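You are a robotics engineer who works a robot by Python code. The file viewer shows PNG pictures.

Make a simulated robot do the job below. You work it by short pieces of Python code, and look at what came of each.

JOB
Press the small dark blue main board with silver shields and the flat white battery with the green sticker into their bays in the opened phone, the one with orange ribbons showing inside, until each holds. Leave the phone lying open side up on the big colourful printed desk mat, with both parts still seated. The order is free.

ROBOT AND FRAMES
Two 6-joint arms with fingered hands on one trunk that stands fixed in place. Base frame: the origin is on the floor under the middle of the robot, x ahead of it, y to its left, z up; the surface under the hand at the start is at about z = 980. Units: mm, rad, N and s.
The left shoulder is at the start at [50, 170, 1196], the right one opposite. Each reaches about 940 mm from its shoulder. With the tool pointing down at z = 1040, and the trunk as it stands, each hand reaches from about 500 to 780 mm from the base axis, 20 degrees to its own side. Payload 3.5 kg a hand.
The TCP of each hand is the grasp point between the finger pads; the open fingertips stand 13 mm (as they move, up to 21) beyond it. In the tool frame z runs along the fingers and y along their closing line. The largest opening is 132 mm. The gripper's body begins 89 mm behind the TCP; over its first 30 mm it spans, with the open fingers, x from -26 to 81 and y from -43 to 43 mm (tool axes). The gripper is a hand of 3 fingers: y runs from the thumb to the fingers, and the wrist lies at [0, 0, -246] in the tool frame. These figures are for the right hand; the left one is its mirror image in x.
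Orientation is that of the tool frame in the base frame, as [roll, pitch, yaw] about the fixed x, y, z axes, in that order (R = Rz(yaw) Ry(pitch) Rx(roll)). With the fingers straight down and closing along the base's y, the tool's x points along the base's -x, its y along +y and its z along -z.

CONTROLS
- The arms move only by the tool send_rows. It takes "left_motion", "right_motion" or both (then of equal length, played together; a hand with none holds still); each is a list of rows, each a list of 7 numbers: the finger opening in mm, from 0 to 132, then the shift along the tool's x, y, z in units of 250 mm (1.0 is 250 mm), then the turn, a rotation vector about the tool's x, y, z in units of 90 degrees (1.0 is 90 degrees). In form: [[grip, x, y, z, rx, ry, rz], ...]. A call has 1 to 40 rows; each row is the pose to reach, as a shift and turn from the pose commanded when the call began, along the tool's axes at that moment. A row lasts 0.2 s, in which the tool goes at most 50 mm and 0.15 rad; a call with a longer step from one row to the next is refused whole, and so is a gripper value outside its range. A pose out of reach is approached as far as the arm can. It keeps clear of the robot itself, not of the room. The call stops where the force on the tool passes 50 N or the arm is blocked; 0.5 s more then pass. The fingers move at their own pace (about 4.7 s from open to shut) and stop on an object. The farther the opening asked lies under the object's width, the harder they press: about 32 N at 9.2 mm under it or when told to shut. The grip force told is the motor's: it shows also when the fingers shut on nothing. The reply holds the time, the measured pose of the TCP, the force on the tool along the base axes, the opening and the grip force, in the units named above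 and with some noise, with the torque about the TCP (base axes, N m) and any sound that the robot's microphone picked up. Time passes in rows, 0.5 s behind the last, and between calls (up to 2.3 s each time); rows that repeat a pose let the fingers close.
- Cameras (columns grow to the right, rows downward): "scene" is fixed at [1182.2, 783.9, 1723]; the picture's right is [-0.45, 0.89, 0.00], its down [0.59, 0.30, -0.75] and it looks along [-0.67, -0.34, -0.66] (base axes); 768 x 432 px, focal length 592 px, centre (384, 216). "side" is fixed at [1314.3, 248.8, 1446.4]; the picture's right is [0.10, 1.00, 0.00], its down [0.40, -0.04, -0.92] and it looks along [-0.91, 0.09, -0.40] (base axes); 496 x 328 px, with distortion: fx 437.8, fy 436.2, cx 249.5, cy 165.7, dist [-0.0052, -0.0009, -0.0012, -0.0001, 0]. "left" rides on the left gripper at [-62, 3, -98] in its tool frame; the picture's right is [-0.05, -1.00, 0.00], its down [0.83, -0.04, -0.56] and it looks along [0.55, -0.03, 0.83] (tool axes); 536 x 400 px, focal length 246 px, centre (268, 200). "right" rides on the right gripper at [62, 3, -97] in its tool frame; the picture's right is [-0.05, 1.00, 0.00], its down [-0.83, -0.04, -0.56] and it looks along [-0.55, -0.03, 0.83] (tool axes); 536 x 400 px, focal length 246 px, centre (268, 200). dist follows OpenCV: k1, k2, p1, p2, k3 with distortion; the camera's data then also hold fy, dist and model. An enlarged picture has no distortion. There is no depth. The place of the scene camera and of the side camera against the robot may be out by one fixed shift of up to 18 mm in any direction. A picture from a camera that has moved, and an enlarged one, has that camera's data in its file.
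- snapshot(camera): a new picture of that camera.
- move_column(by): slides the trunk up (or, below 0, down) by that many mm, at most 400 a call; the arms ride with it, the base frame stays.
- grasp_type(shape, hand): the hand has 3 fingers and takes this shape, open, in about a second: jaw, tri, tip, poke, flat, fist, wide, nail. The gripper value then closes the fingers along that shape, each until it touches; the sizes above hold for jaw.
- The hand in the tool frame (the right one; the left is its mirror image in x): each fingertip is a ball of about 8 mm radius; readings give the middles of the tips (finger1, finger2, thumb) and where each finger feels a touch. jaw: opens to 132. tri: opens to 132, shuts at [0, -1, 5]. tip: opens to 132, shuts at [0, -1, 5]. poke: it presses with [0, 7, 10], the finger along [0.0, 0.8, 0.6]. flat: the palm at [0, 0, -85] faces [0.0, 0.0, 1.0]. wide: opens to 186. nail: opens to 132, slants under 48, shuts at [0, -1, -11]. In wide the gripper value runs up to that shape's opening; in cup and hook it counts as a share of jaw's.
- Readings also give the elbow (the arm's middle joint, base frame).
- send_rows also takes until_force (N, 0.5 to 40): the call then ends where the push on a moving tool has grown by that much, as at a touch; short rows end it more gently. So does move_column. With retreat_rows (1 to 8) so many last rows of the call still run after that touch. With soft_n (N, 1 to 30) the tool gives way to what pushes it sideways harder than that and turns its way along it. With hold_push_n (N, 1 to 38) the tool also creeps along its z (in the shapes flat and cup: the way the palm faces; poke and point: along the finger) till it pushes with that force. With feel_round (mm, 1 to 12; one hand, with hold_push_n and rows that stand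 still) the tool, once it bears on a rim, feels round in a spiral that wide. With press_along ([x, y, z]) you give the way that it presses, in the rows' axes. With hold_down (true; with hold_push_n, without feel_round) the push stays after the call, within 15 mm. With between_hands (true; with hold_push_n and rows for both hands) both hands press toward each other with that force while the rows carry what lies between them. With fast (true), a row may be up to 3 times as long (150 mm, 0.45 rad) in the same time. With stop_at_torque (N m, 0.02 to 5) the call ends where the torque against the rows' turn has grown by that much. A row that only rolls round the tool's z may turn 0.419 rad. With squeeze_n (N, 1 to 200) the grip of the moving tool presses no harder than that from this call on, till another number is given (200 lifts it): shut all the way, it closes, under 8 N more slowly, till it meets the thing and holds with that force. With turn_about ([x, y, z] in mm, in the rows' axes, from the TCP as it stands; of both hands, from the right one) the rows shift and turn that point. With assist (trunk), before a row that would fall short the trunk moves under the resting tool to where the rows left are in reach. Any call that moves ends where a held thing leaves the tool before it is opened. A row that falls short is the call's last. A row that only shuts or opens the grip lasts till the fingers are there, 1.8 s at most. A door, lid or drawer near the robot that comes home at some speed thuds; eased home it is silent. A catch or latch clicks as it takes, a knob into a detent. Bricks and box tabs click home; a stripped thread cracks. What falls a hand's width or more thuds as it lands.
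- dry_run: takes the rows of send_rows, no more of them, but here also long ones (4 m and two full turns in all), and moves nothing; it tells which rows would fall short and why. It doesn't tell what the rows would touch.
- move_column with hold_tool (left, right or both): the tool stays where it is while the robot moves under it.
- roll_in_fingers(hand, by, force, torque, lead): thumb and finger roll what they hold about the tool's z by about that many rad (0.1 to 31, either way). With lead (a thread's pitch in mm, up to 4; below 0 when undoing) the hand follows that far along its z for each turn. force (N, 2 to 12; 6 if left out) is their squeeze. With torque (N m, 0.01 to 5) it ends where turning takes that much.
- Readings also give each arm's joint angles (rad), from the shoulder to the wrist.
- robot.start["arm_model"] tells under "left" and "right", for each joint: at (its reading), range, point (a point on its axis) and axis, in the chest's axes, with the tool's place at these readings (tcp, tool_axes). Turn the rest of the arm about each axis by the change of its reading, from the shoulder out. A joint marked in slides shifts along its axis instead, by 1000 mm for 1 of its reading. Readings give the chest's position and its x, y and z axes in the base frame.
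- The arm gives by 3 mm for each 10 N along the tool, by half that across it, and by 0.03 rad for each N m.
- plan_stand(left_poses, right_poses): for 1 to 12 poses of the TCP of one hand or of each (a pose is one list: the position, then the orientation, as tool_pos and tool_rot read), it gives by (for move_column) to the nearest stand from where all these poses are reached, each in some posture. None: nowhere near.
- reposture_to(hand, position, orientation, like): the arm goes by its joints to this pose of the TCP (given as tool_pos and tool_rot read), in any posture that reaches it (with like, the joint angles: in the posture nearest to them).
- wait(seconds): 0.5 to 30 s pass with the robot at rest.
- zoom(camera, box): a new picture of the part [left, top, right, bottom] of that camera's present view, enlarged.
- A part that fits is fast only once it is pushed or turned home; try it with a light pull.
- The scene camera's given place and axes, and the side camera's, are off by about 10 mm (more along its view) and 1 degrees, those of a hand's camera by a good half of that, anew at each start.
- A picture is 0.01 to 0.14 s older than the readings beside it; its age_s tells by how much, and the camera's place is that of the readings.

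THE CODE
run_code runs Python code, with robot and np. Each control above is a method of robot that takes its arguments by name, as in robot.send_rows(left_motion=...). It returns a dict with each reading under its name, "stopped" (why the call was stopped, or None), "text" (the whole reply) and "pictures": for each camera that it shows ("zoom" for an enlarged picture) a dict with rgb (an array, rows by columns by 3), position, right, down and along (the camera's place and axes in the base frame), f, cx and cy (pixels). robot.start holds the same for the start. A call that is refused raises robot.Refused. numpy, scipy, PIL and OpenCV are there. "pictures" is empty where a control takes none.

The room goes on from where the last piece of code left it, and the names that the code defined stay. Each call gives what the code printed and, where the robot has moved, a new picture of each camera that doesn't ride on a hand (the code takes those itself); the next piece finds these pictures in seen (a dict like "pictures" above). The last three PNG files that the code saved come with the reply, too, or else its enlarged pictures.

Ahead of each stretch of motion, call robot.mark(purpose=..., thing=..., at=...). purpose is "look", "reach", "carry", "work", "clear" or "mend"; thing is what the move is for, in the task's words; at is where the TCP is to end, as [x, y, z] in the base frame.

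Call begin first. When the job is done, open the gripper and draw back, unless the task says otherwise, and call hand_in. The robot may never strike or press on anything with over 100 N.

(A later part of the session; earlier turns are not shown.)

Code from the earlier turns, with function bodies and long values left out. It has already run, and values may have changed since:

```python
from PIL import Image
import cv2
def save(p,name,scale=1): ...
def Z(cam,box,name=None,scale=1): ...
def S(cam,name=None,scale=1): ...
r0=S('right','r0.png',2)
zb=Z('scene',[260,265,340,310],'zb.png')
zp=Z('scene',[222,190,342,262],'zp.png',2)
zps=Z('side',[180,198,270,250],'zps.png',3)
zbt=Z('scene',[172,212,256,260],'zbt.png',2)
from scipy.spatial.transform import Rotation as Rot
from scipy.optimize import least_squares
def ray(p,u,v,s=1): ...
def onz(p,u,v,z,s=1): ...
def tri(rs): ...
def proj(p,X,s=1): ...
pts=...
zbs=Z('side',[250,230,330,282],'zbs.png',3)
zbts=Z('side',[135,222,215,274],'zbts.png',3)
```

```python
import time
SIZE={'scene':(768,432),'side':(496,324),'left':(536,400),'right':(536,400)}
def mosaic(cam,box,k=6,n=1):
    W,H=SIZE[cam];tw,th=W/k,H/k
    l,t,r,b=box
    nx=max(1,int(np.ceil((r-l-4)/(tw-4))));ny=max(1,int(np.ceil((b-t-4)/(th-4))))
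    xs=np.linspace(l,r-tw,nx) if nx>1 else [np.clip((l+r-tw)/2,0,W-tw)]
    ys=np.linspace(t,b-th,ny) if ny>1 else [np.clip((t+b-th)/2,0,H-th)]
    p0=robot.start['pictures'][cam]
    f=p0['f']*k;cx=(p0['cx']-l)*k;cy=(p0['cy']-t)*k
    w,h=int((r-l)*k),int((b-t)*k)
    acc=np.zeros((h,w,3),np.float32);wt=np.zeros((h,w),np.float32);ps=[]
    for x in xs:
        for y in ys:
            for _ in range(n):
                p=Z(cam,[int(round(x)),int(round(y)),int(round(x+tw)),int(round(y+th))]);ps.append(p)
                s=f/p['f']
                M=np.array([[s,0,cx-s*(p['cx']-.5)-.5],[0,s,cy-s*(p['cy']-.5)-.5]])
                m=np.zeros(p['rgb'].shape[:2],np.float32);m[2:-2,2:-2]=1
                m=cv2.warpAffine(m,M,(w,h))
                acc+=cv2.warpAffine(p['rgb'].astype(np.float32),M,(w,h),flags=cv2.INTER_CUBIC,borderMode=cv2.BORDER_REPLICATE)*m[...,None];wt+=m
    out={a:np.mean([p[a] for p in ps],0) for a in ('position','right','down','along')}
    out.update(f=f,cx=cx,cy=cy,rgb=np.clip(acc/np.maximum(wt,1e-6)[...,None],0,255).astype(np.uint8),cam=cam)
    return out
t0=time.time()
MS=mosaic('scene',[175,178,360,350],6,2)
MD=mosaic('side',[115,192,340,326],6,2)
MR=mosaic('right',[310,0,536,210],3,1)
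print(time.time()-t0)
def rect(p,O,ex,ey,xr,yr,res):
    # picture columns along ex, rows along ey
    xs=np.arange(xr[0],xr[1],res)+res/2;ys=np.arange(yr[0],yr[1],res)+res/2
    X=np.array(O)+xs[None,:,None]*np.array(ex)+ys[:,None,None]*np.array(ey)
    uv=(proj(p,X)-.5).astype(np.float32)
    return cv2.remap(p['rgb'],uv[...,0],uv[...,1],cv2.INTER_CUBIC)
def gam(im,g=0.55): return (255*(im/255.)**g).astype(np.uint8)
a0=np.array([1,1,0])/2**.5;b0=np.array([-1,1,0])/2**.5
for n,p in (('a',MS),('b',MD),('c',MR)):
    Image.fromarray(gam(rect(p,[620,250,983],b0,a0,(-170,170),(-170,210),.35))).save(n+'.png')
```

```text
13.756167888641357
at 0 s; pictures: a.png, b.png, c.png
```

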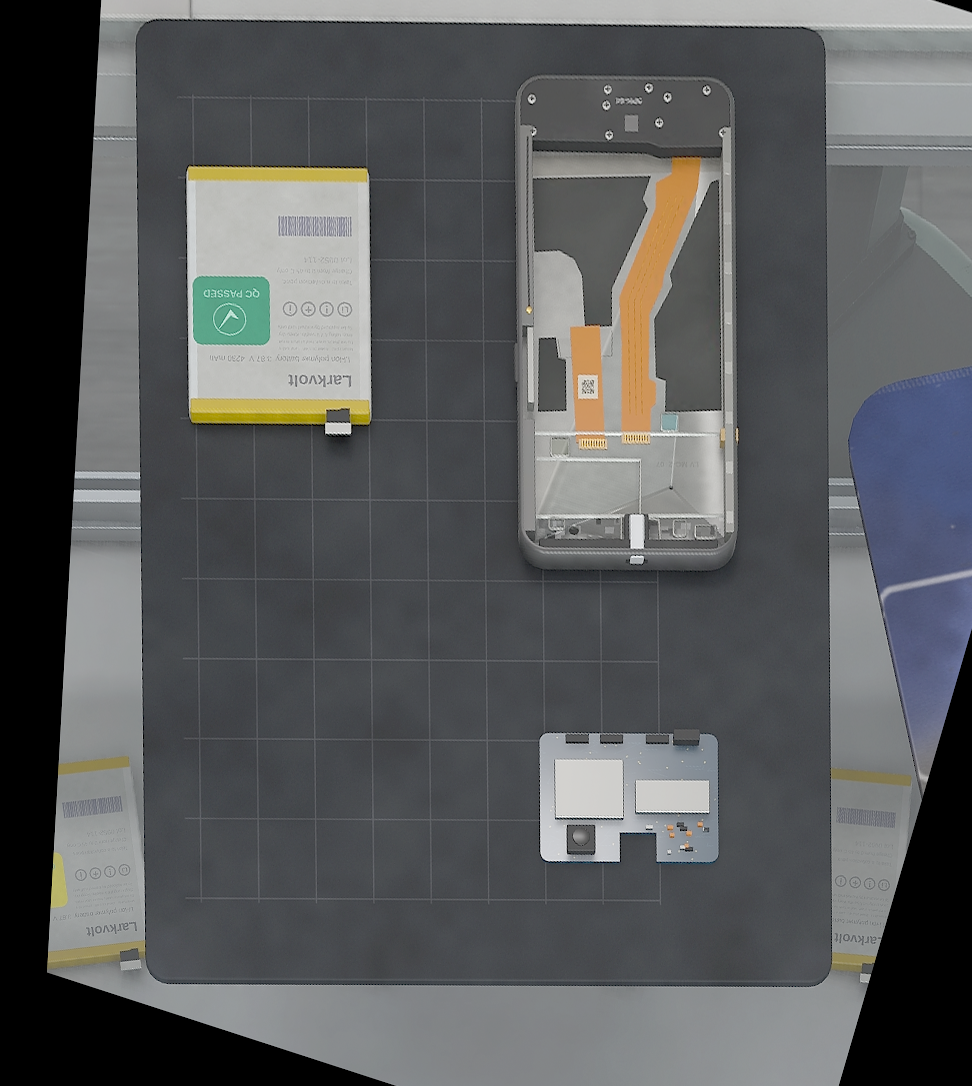

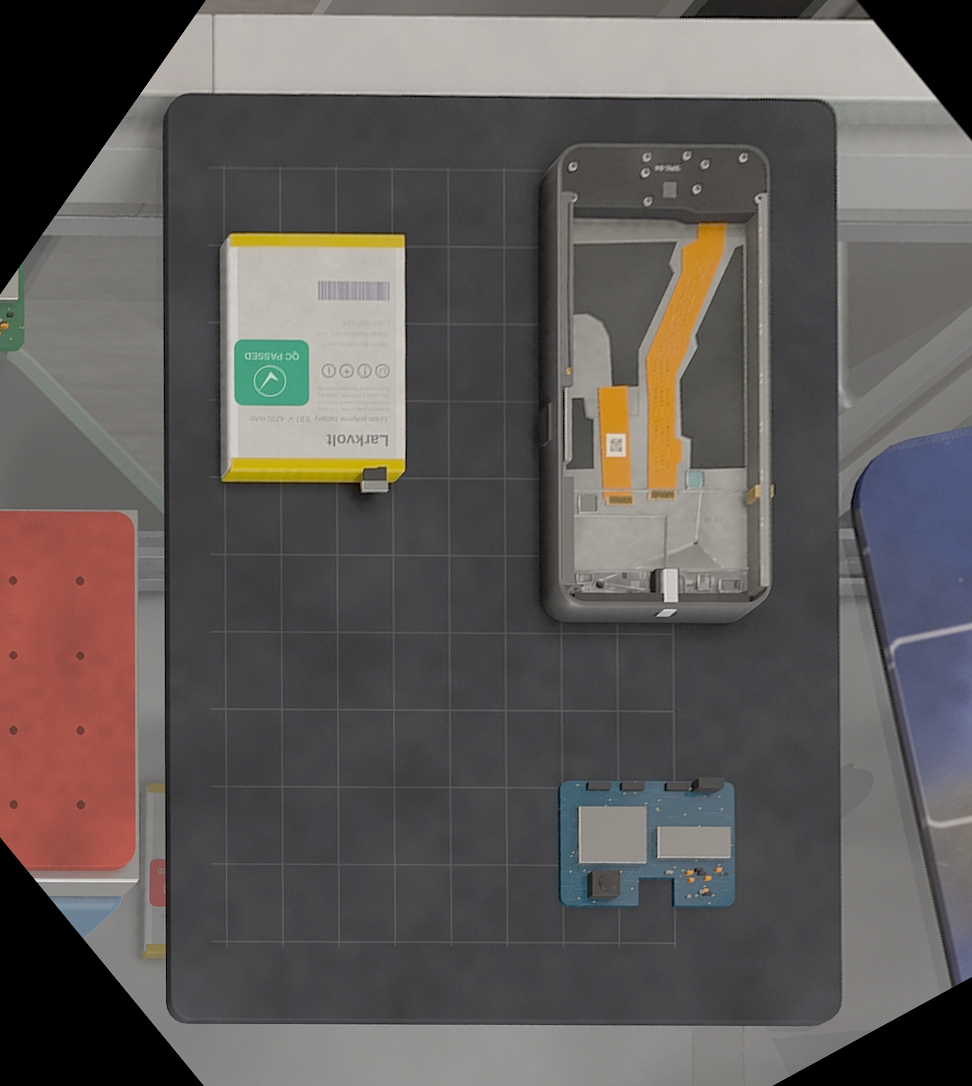

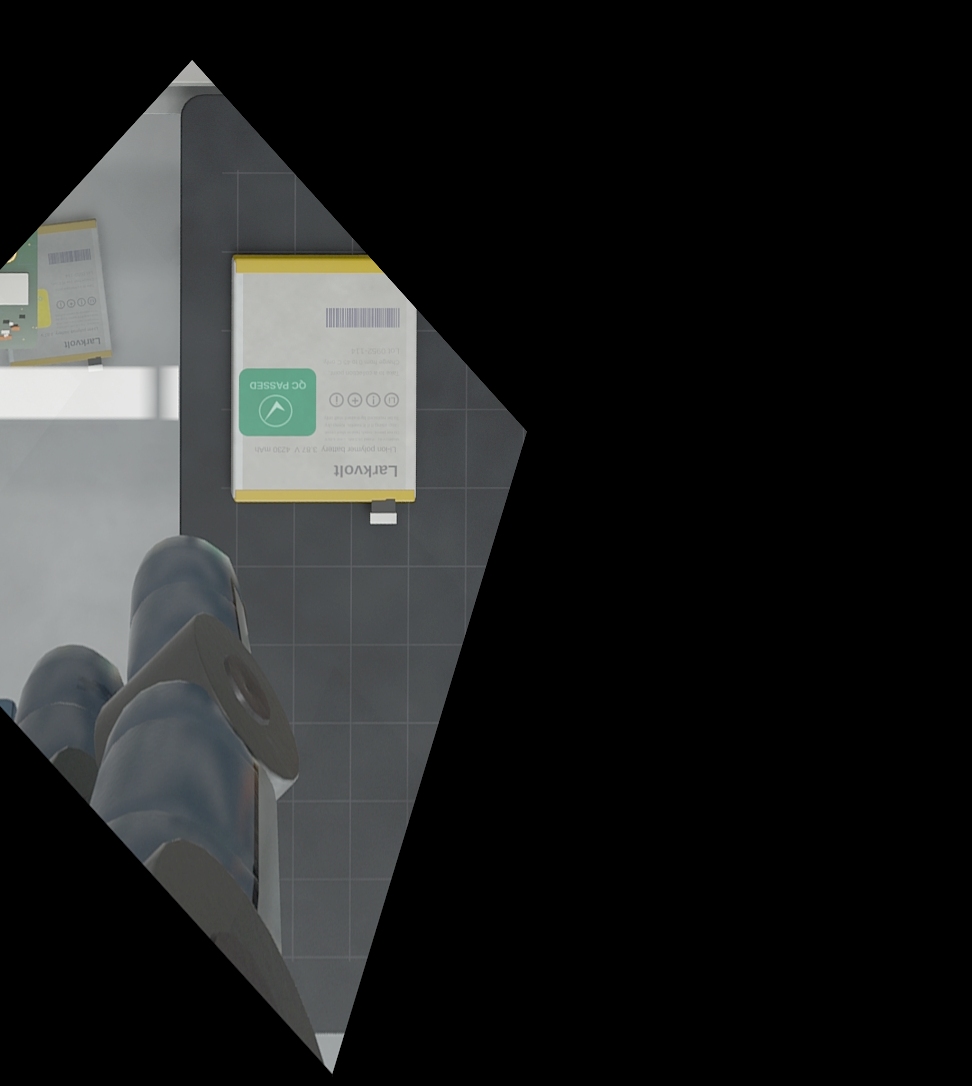

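```python
from scipy import ndimage as ndi
# mat frame W: (a,b,h); base = OW + RW@w
RW=np.array([a0,b0,[0,0,1]]).T
OW=np.array([620,250,983.])+a0*(-109.5)+b0*(-86.7)
EA,EB,EH=np.eye(3)
PA,PB=27.5,20.0
def toW(p,sh=(0,0,0)):
    q=dict(p);q['position']=RW.T@(p['position']-OW)+np.array(sh)
    for a in ('right','down','along'): q[a]=RW.T@p[a]
    return q
def camR(p):
    U,_,Vt=np.linalg.svd(np.array([p['right'],p['down'],p['along']]).T);return U@Vt
def pert(p,x):
    q=dict(p);R=Rot.from_rotvec(x[:3]).as_matrix()@camR(p)
    q['right'],q['down'],q['along']=R.T;q['position']=p['position']+x[3:6];return q
def pnp(p,X,uv,fs=1.0):
    r=least_squares(lambda x:(proj(pert(p,x),X)-uv).ravel(),np.zeros(6),loss='soft_l1',f_scale=fs,x_scale=[1e-3]*3+[1]*3)
    q=pert(p,r.x);return q,np.linalg.norm(proj(q,X)-uv,axis=1)
def peak(pr,res,half):
    pr=ndi.gaussian_filter1d(pr,0.25/res)-ndi.gaussian_filter1d(pr,1.2/res)
    i=np.argmax(pr[2:-2])+2
    d=0.5*(pr[i-1]-pr[i+1])/(pr[i-1]-2*pr[i]+pr[i+1]+1e-9)
    return -half+(i+d+.5)*res,pr[i]
def crossings(p,half=5,thr=0.8):
    g=dict(p);g['rgb']=p['rgb'].astype(np.float32).mean(2);out=[]
    for i in range(11):
        for j in range(9):
            O=np.array([i*PA,j*PB,0.])
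            if (O-p['position'])@p['along']<20: continue
            im=rect(g,O,EB,EA,(-half,half),(-half,half),.1)
            sm=ndi.gaussian_filter(im,3);md=np.median(sm)
            if md<8 or md>70 or sm.min()<md*0.72 or sm.max()>md*1.9: continue
            db,s1=peak(np.median(ndi.uniform_filter1d(im,8,axis=0),0),.1,half);da,s2=peak(np.median(ndi.uniform_filter1d(im,8,axis=1),1),.1,half)
            if min(s1,s2)<thr: continue
            out.append((i,j,*proj(p,O+[da,db,0]),s1,s2))
    return np.array(out)
def fitgrid(p,half=5,it=3,verbose=True):
    for k in range(it):
        c=crossings(p,half if k==0 else 4)
        X=np.c_[c[:,0]*PA,c[:,1]*PB,0*c[:,0]]
        p,e=pnp(p,X,c[:,2:4],.5)
        ok=e<max(3*np.median(e),.5)
        p,e=pnp(p,X[ok],c[ok,2:4],.5)
    if verbose: print(p.get('cam'),'n',ok.sum(),'/',len(c),'rms px',np.sqrt((e**2).mean()).round(2),'pos',p['position'])
    p['cr']=c[ok];return p
def init(p,px):
    X=np.array([[i*PA,j*PB,0] for (i,j),_ in px],float)
    uv=np.array([proj(p,np.array([620,250,983])+b0*(-170+u*.35)+a0*(-170+v*.35)) for _,(u,v) in px])
    return pnp(toW(p),X,uv)[0]
CS=fitgrid(init(MS,[((0,0),(192,97)),((0,5),(481,100)),((10,0),(201,898)),((10,8),(660,900))]))
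CD=fitgrid(init(MD,[((0,0),(224,168)),((0,5),(504,170)),((10,0),(227,941)),((10,8),(675,943))]))
CR=fitgrid(init(MR,[((0,0),(238,173)),((3,4),(466,409)),((5,1),(294,566)),((8,2),(350,801))]))
# joint fit of pitch ratio
cs=[CS,CD,CR]
def res(x):
    return np.concatenate([(proj(pert(p,x[1+6*k:7+6*k]),np.c_[p['cr'][:,0]*x[0],p['cr'][:,1]*PB,0*p['cr'][:,0]])-p['cr'][:,2:4]).ravel() for k,p in enumerate(cs)])
r=least_squares(res,np.r_[PA,np.zeros(18)],x_scale='jac');print(r.x[0],np.std(r.fun))
PA=r.x[0]
CS,CD,CR=[fitgrid(pert(p,r.x[1+6*k:7+6*k])) for k,p in enumerate(cs)]
for c,m in ((CS,MS),(CD,MD),(CR,MR)):
    w=toW(m);print(c['position']-w['position'],np.degrees(Rot.from_matrix(camR(c)@camR(w).T).as_rotvec()))
```

```text
scene n 56 / 56 rms px 0.03 pos [894.59  60.23 742.94]
side n 56 / 56 rms px 0.16 pos [ 610.62 -409.14  464.92]
right n 17 / 17 rms px 0.04 pos [-50.15 -55.22 243.9 ]
27.514538937660234 0.07742766380993142
scene n 56 / 56 rms px 0.03 pos [895.06  60.24 742.63]
side n 56 / 56 rms px 0.16 pos [ 611.05 -409.06  465.09]
right n 17 / 17 rms px 0.06 pos [-50.22 -55.14 243.95]
[10.5  -6.45  2.63] [ 1.   -0.57 -0.54]
[11.46 -3.96  1.69] [ 0.36  0.2  -0.03]
[-1.26 -0.35 -2.05] [ 0.16 -0.38  0.08]
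at 0 s; pictures: none, as the robot has not moved
```

```python
def withpose(p,c):
    q=dict(p)
    for a in ('position','right','down','along'): q[a]=c[a]
    return q
for k,(a,b) in pts.items():
    print(k,*tri([ray(withpose(zp,CS),*a,2),ray(withpose(zps,CD),*b,3)]))
for k,a,b in [('bat+',(874,429),(829,461)),('bc',(737,244),(545,393)),('tab1',(984,704),(1166,597)),('tab2',(1077,684),(1234,553))]:
    print(k,*tri([ray(withpose(zbt,CS),*a,2),ray(withpose(zbts,CD),*b,3)]))
for k,a,b in [('dot',(218.5,177),(347,488)),('dot',(266.5,347.5),(689,646)),('dot',(509,127),(678,274)),('dot',(539,290),(972,430)),('sh',(222,208.5),(415,515)),('sh',(358,178.5),(558,406)),('sh2',(537,168),(787,297)),('cam',(272,298),(634,584)),('cam',(329,286),(696,541)),('con',(445,111),(583,284)),('con',(496,101),(640,246))]:
    print(k,*tri([ray(withpose(zb,CS),*a,1),ray(withpose(zbs,CD),*b,3)]))
from PIL import ImageDraw
def top(p,h,br,ar,res,g=0.7,step=5,grid=False):
    im=Image.fromarray(gam(rect(p,[0,0,h],EB,EA,br,ar,res),g));d=ImageDraw.Draw(im,'RGBA')
    for b in np.arange(np.ceil(br[0]),br[1]):
        x=(b-br[0])/res;big=b%step==0
        d.line([x,0,x,12 if big else 5],fill=(255,255,0,255))
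        if big:
            d.text((x+2,12),'%d'%b,fill=(255,255,0,255))
            if grid:d.line([x,0,x,im.height],fill=(0,255,255,60))
    for a in np.arange(np.ceil(ar[0]),ar[1]):
        y=(a-ar[0])/res;big=a%step==0
        d.line([0,y,12 if big else 5,y],fill=(255,255,0,255))
        if big:
            d.text((14,y-5),'%d'%a,fill=(255,255,0,255))
            if grid:d.line([0,y,im.width,y],fill=(0,255,255,60))
    return im
def hcat(*ims):
    o=Image.new('RGB',(sum(i.width for i in ims),max(i.height for i in ims)));x=0
    for i in ims:o.paste(i,(x,0));x+=i.width
    return o
def vcat(*ims):
    o=Image.new('RGB',(max(i.width for i in ims),sum(i.height for i in ims)));y=0
    for i in ims:o.paste(i,(0,y));y+=i.height
    return o
```

```text
s1 [  7.36 116.95   6.78] [np.float64(0.004001070813448208), np.float64(0.004001070813451217)]
s2 [  3.66 177.33   6.76] [np.float64(0.020926513046575265), np.float64(0.02092651304646442)]
s3 [ 19.31 143.45   6.72] [np.float64(0.015480798248573506), np.float64(0.01548079824872765)]
s4 [ 15.05 160.78   6.83] [np.float64(0.015057740606312557), np.float64(0.015057740606317094)]
gold [ 79.21 115.32   6.77] [np.float64(0.055799080231957586), np.float64(0.055799080231901124)]
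qr [101.46 135.92   3.31] [np.float64(0.05998366739321192), np.float64(0.05998366739316279)]
dot [135.7  164.42   3.16] [np.float64(0.0708493047931385), np.float64(0.07084930479328756)]
teal [113.3  164.07   3.23] [np.float64(0.01750540126443357), np.float64(0.017505401264518064)]
hole [150.22 130.52   2.98] [np.float64(0.04433675135616796), np.float64(0.04433675135603501)]
clip [153.21 152.25   6.02] [np.float64(0.12335880976487287), np.float64(0.1233588097648252)]
bat+ [76.83 39.37  4.29] [np.float64(0.0012937237250536483), np.float64(0.0012937237251743922)]
bc [45.3  29.52  4.21] [np.float64(0.10045100615079496), np.float64(0.1004510061507961)]
tab1 [118.93  44.77   3.95] [np.float64(0.18484229143410544), np.float64(0.18484229143407155)]
tab2 [119.36  53.7    4.47] [np.float64(0.1566887334061858), np.float64(0.15668873340611514)]
dot [219.78 124.4    0.83] [np.float64(0.035492477635729776), np.float64(0.03549247763588162)]
dot [260.05 124.54   0.9 ] [np.float64(0.004401075690544588), np.float64(0.0044010756905412595)]
dot [223.68 174.97   1.05] [np.float64(0.07208310885974238), np.float64(0.07208310885965698)]
dot [261.47 171.16   0.87] [np.float64(0.03882658934438675), np.float64(0.03882658934432761)]
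sh [228.61 123.41   2.32] [np.float64(0.09106276707592345), np.float64(0.09106276707593486)]
sh [228.6  147.14   2.13] [np.float64(0.002990011950619201), np.float64(0.002990011950527743)]
sh2 [235.43 177.19   2.12] [np.float64(0.08036827171196904), np.float64(0.08036827171190436)]
cam [251.44 127.44   2.64] [np.float64(0.22877962639247784), np.float64(0.22877962639235047)]
cam [251.77 137.17   2.49] [np.float64(0.35820109360851365), np.float64(0.3582010936084635)]
con [218.89 164.83   3.24] [np.float64(0.11955462537185188), np.float64(0.1195546253718014)]
con [219.54 173.81   3.48] [np.float64(0.15892466953915055), np.float64(0.15892466953910833)]
at 0 s; pictures: none, as the robot has not moved
```

```python
hcat(top(CS,6.6,(105,192),(90,170),.1),top(CD,6.6,(105,192),(90,170),.1)).save('a.png')
hcat(top(CS,6.6,(105,192),(-8,95),.1),top(CD,6.6,(105,192),(-8,95),.1)).save('b.png')
hcat(top(CS,3.0,(105,192),(90,170),.1),top(CD,3.0,(105,192),(90,170),.1)).save('c.png')
```

```text
at 0 s; pictures: a.png, b.png, c.png
```

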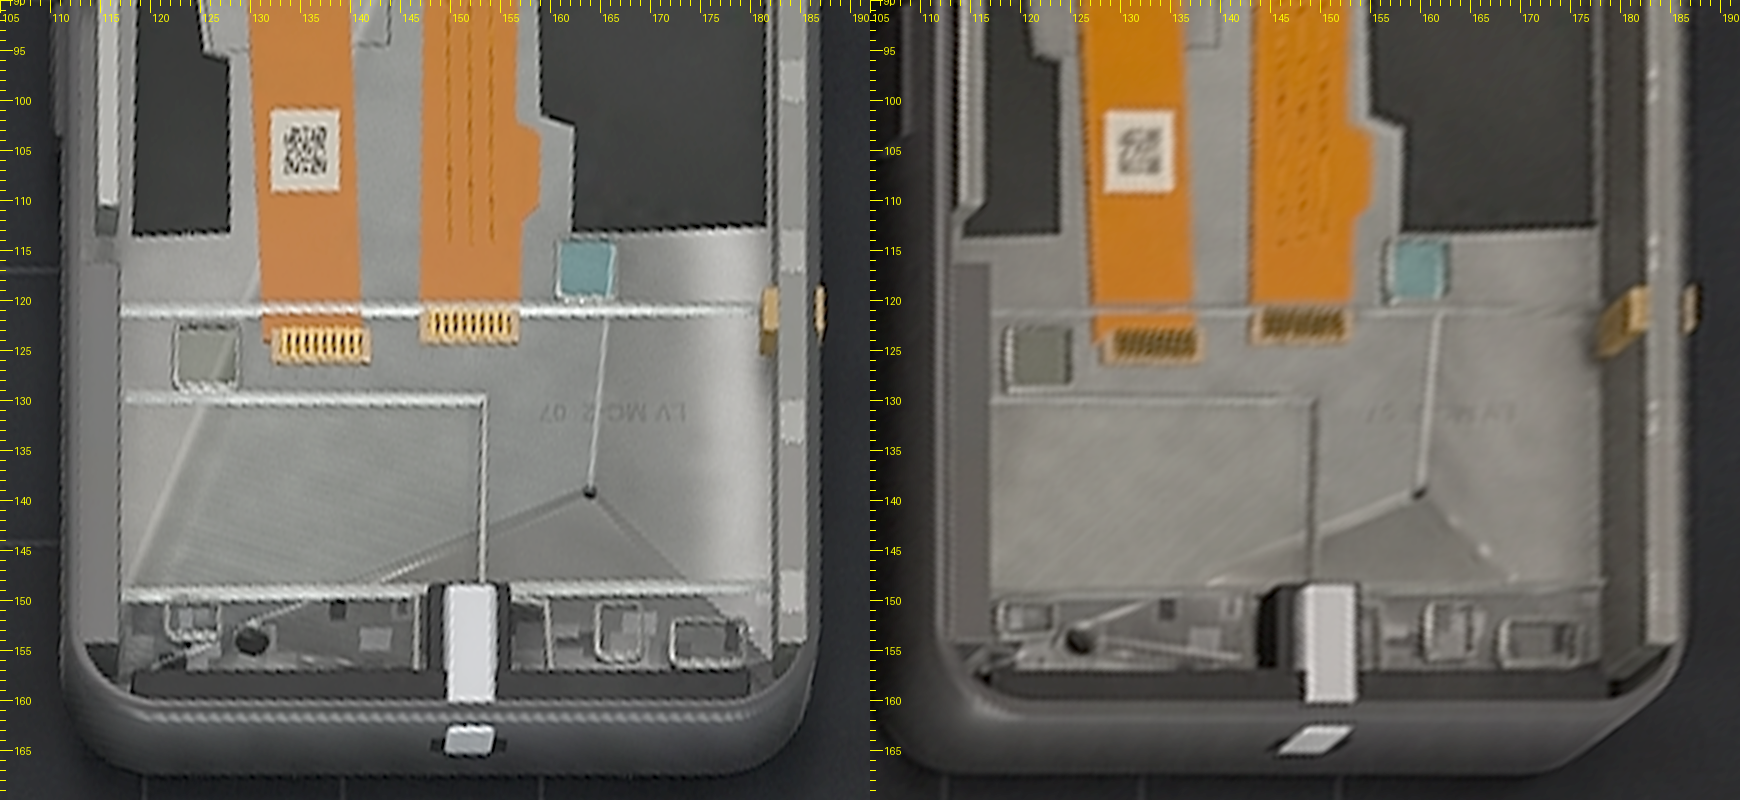

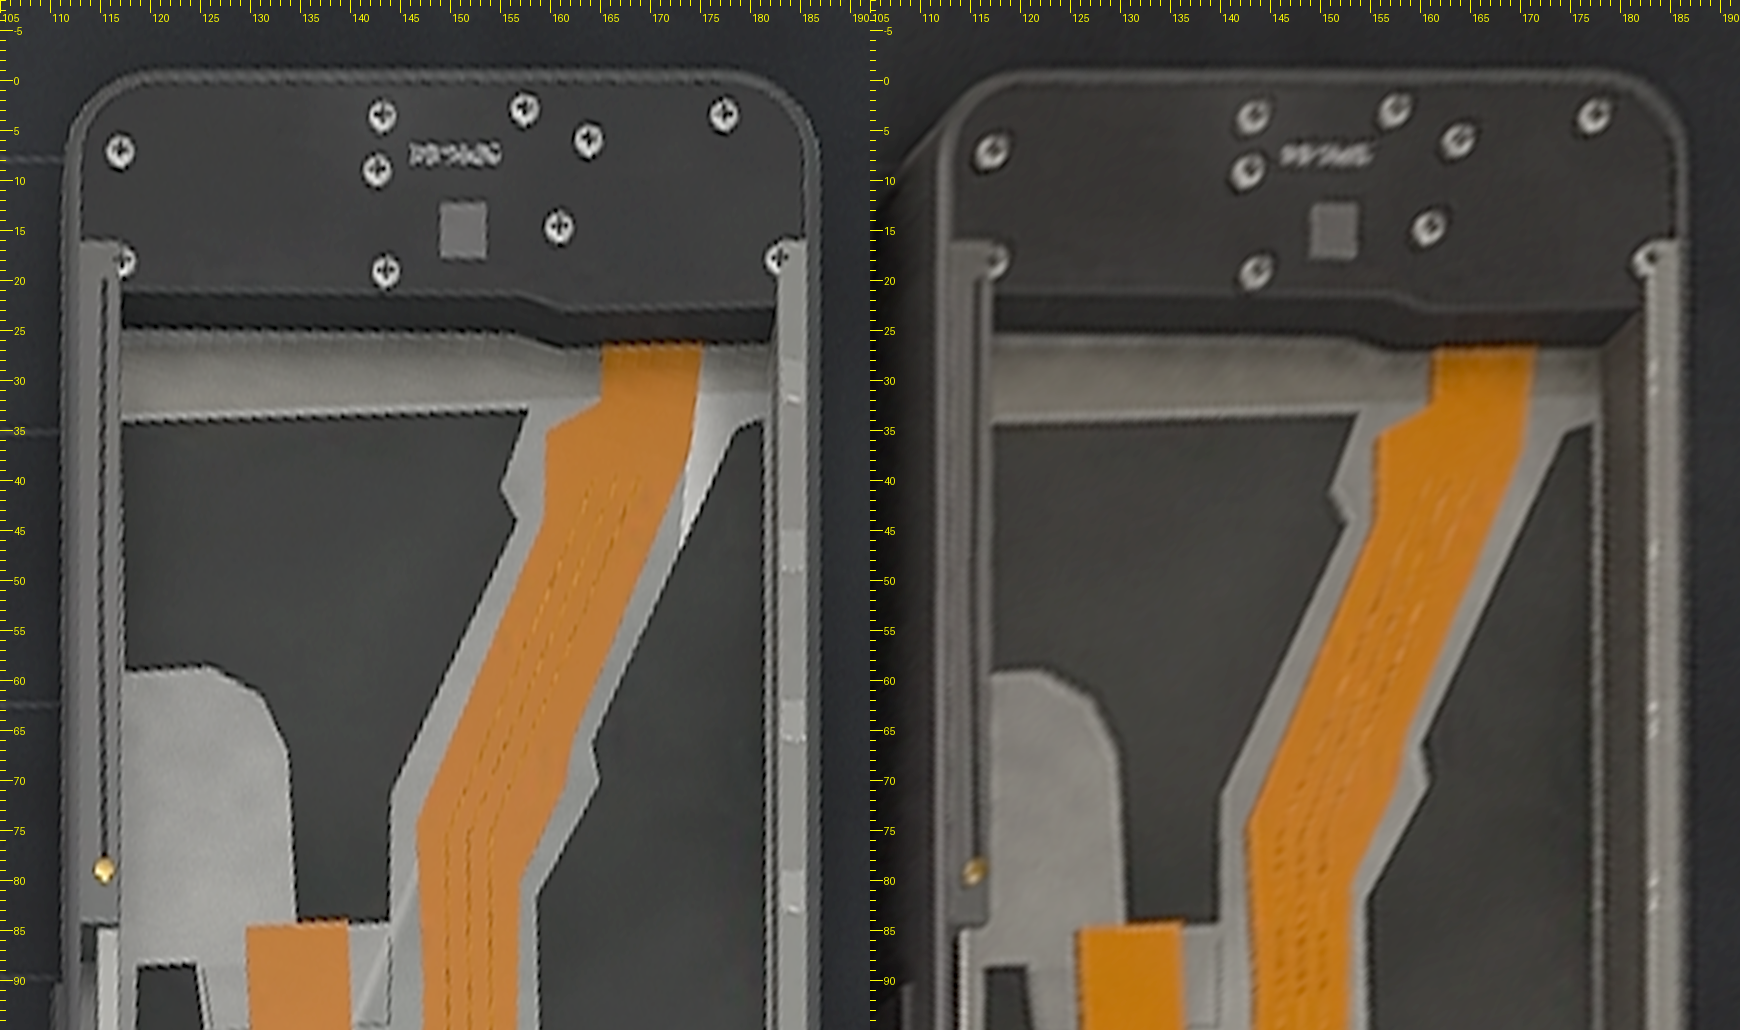

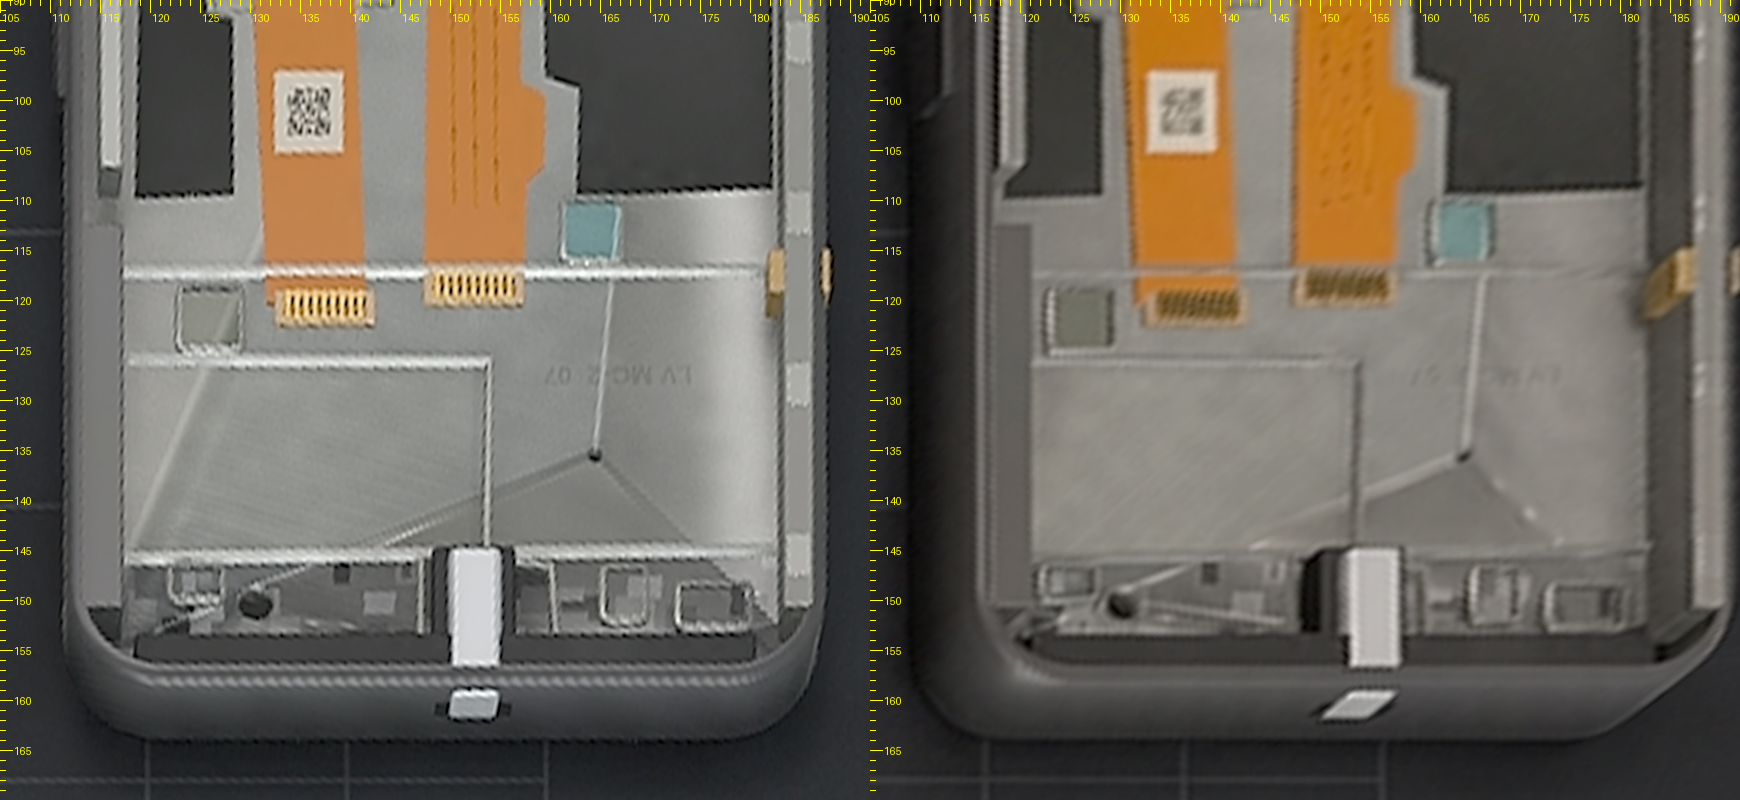

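```python
hcat(top(CS,.9,(110,190),(210,270),.1),top(CD,.9,(110,190),(210,270),.1)).save('a.png')
hcat(top(CS,4.25,(-10,70),(20,125),.1),top(CD,4.25,(-10,70),(20,125),.1)).save('b.png')
zm=Z('scene',[320,130,750,372],'c.png',2)
```

```text
at 0 s; pictures: a.png, b.png, c.png
```

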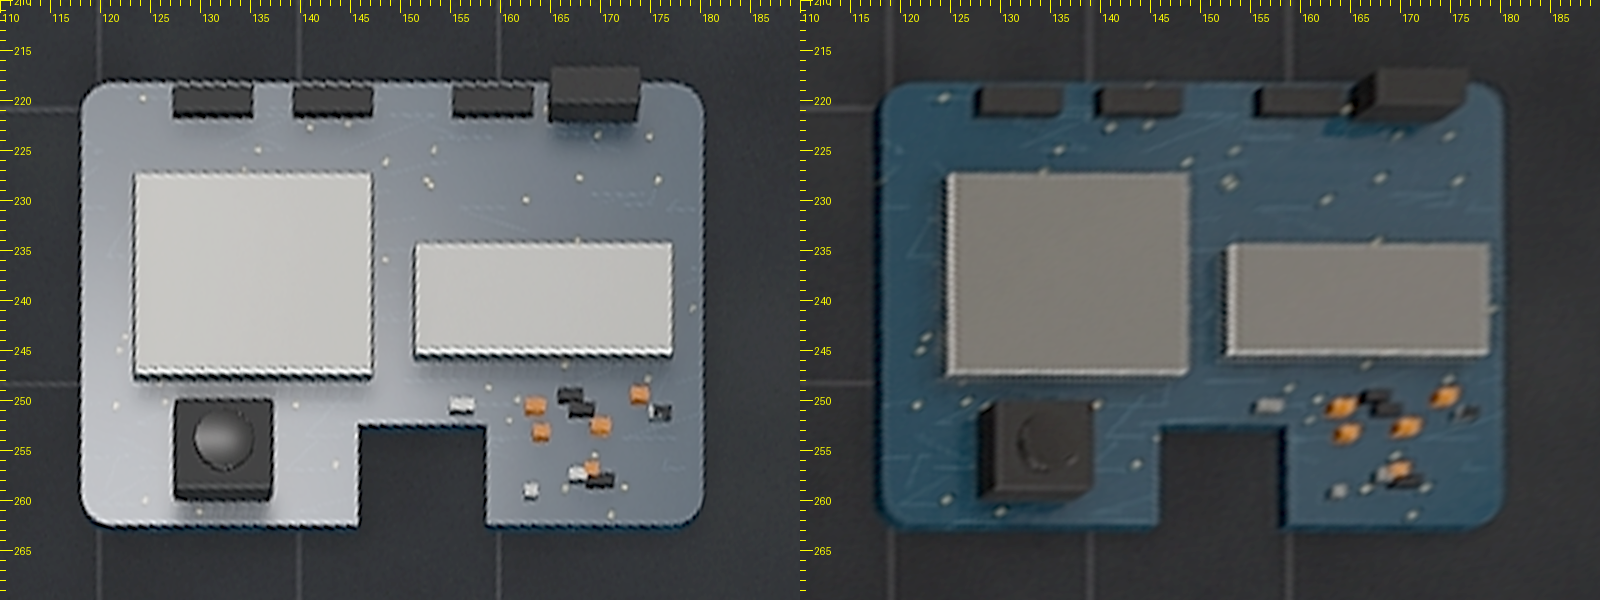

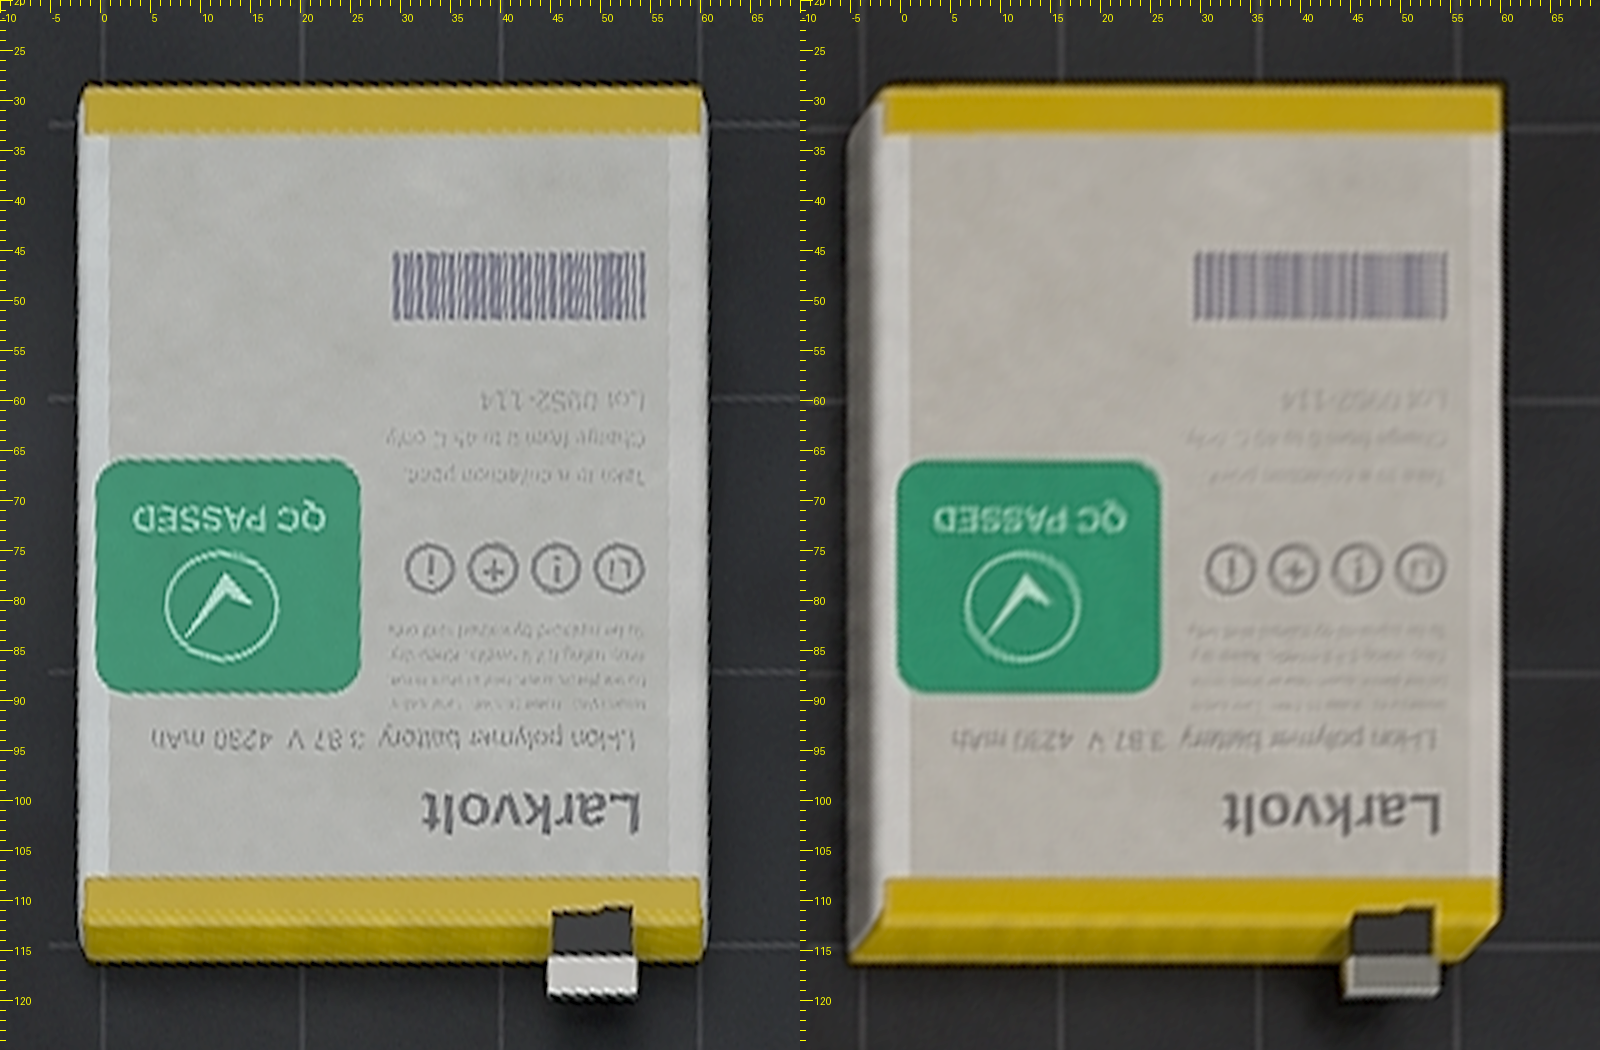

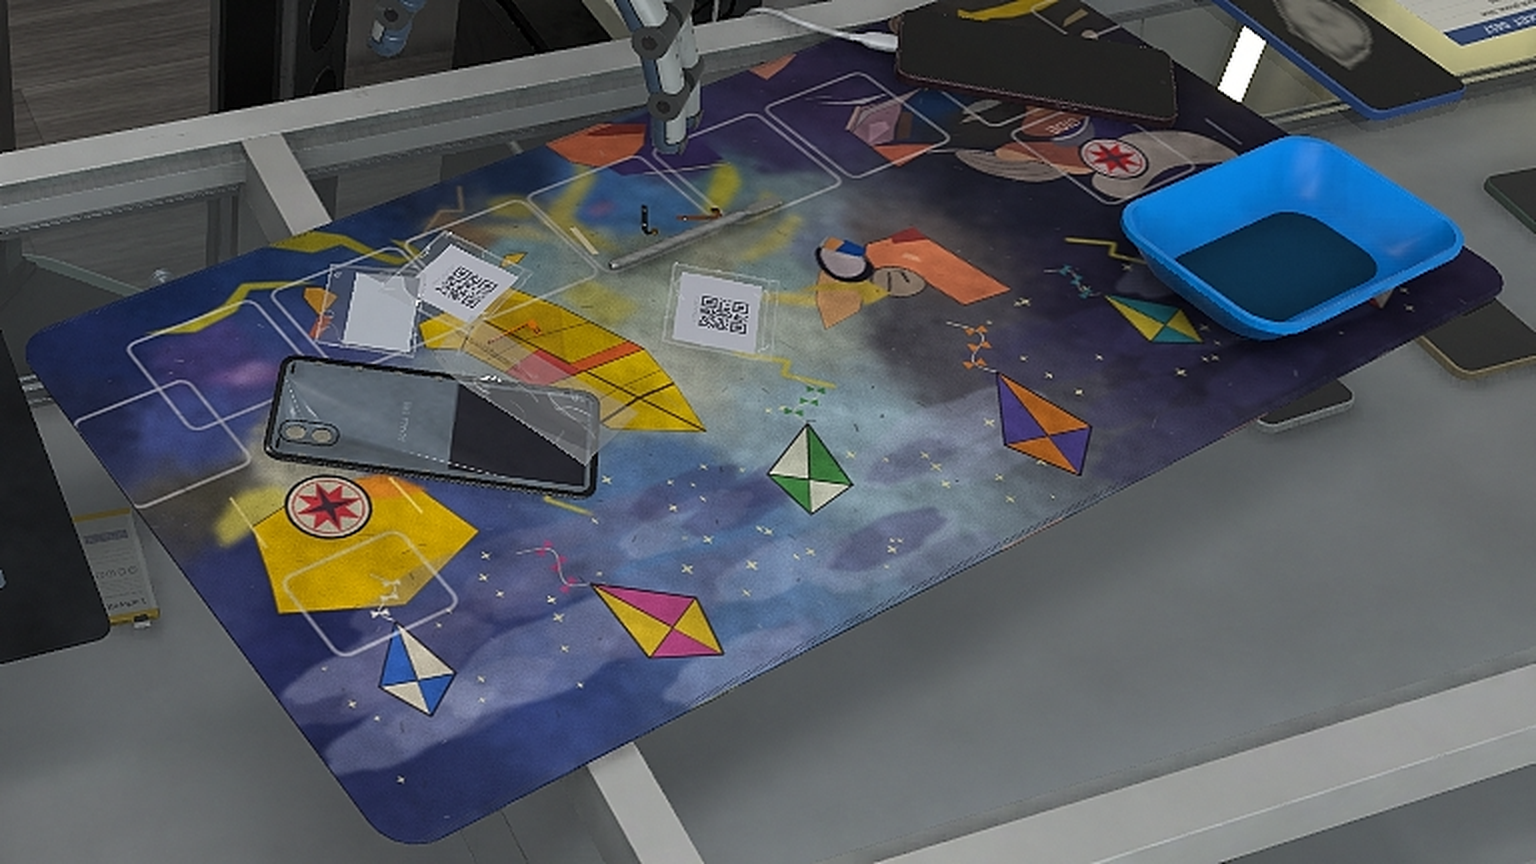

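```python
f1=Z('side',[10,150,140,210]);f2=Z('scene',[60,120,180,185]);f3=Z('scene',[415,110,535,178])
Image.fromarray(gam(f1['rgb'])).resize((1488,972),Image.LANCZOS).save('a.png')
Image.fromarray(gam(f2['rgb'])).resize((1536,864),Image.LANCZOS).save('b.png')
Image.fromarray(gam(f3['rgb'])).resize((1536,864),Image.LANCZOS).save('c.png')
def B(w): return OW+RW@np.array(w,float)
def Wf(x): return RW.T@(np.array(x,float)-OW)
for n,w in dict(board=(240.2,149.2,0),bay=(132.8,149.1,3),bat=(70.5,29.2,0),bbay=(66.3,149.1,3)).items():
    x=B(w);d=x[:2]-[50,170];print(n,x,np.hypot(*d),np.degrees(np.arctan2(d[1],d[0])),np.hypot(*(x[:2]-[50,-170])))
```

```text
board [668.22 386.61 983.  ] 655.0747765283977 19.30939617595395 831.8772886242862
bay [592.35 310.6  986.  ] 560.2802160696207 14.533390047157312 724.6525203843895
bat [633.08 181.76 983.  ] 583.2001400151614 1.1558373043485795 680.9714063984204
bbay [545.33 263.58 986.  ] 504.09115176269825 10.698097443952303 658.2855576576287
at 0 s; pictures: a.png, b.png, c.png
```

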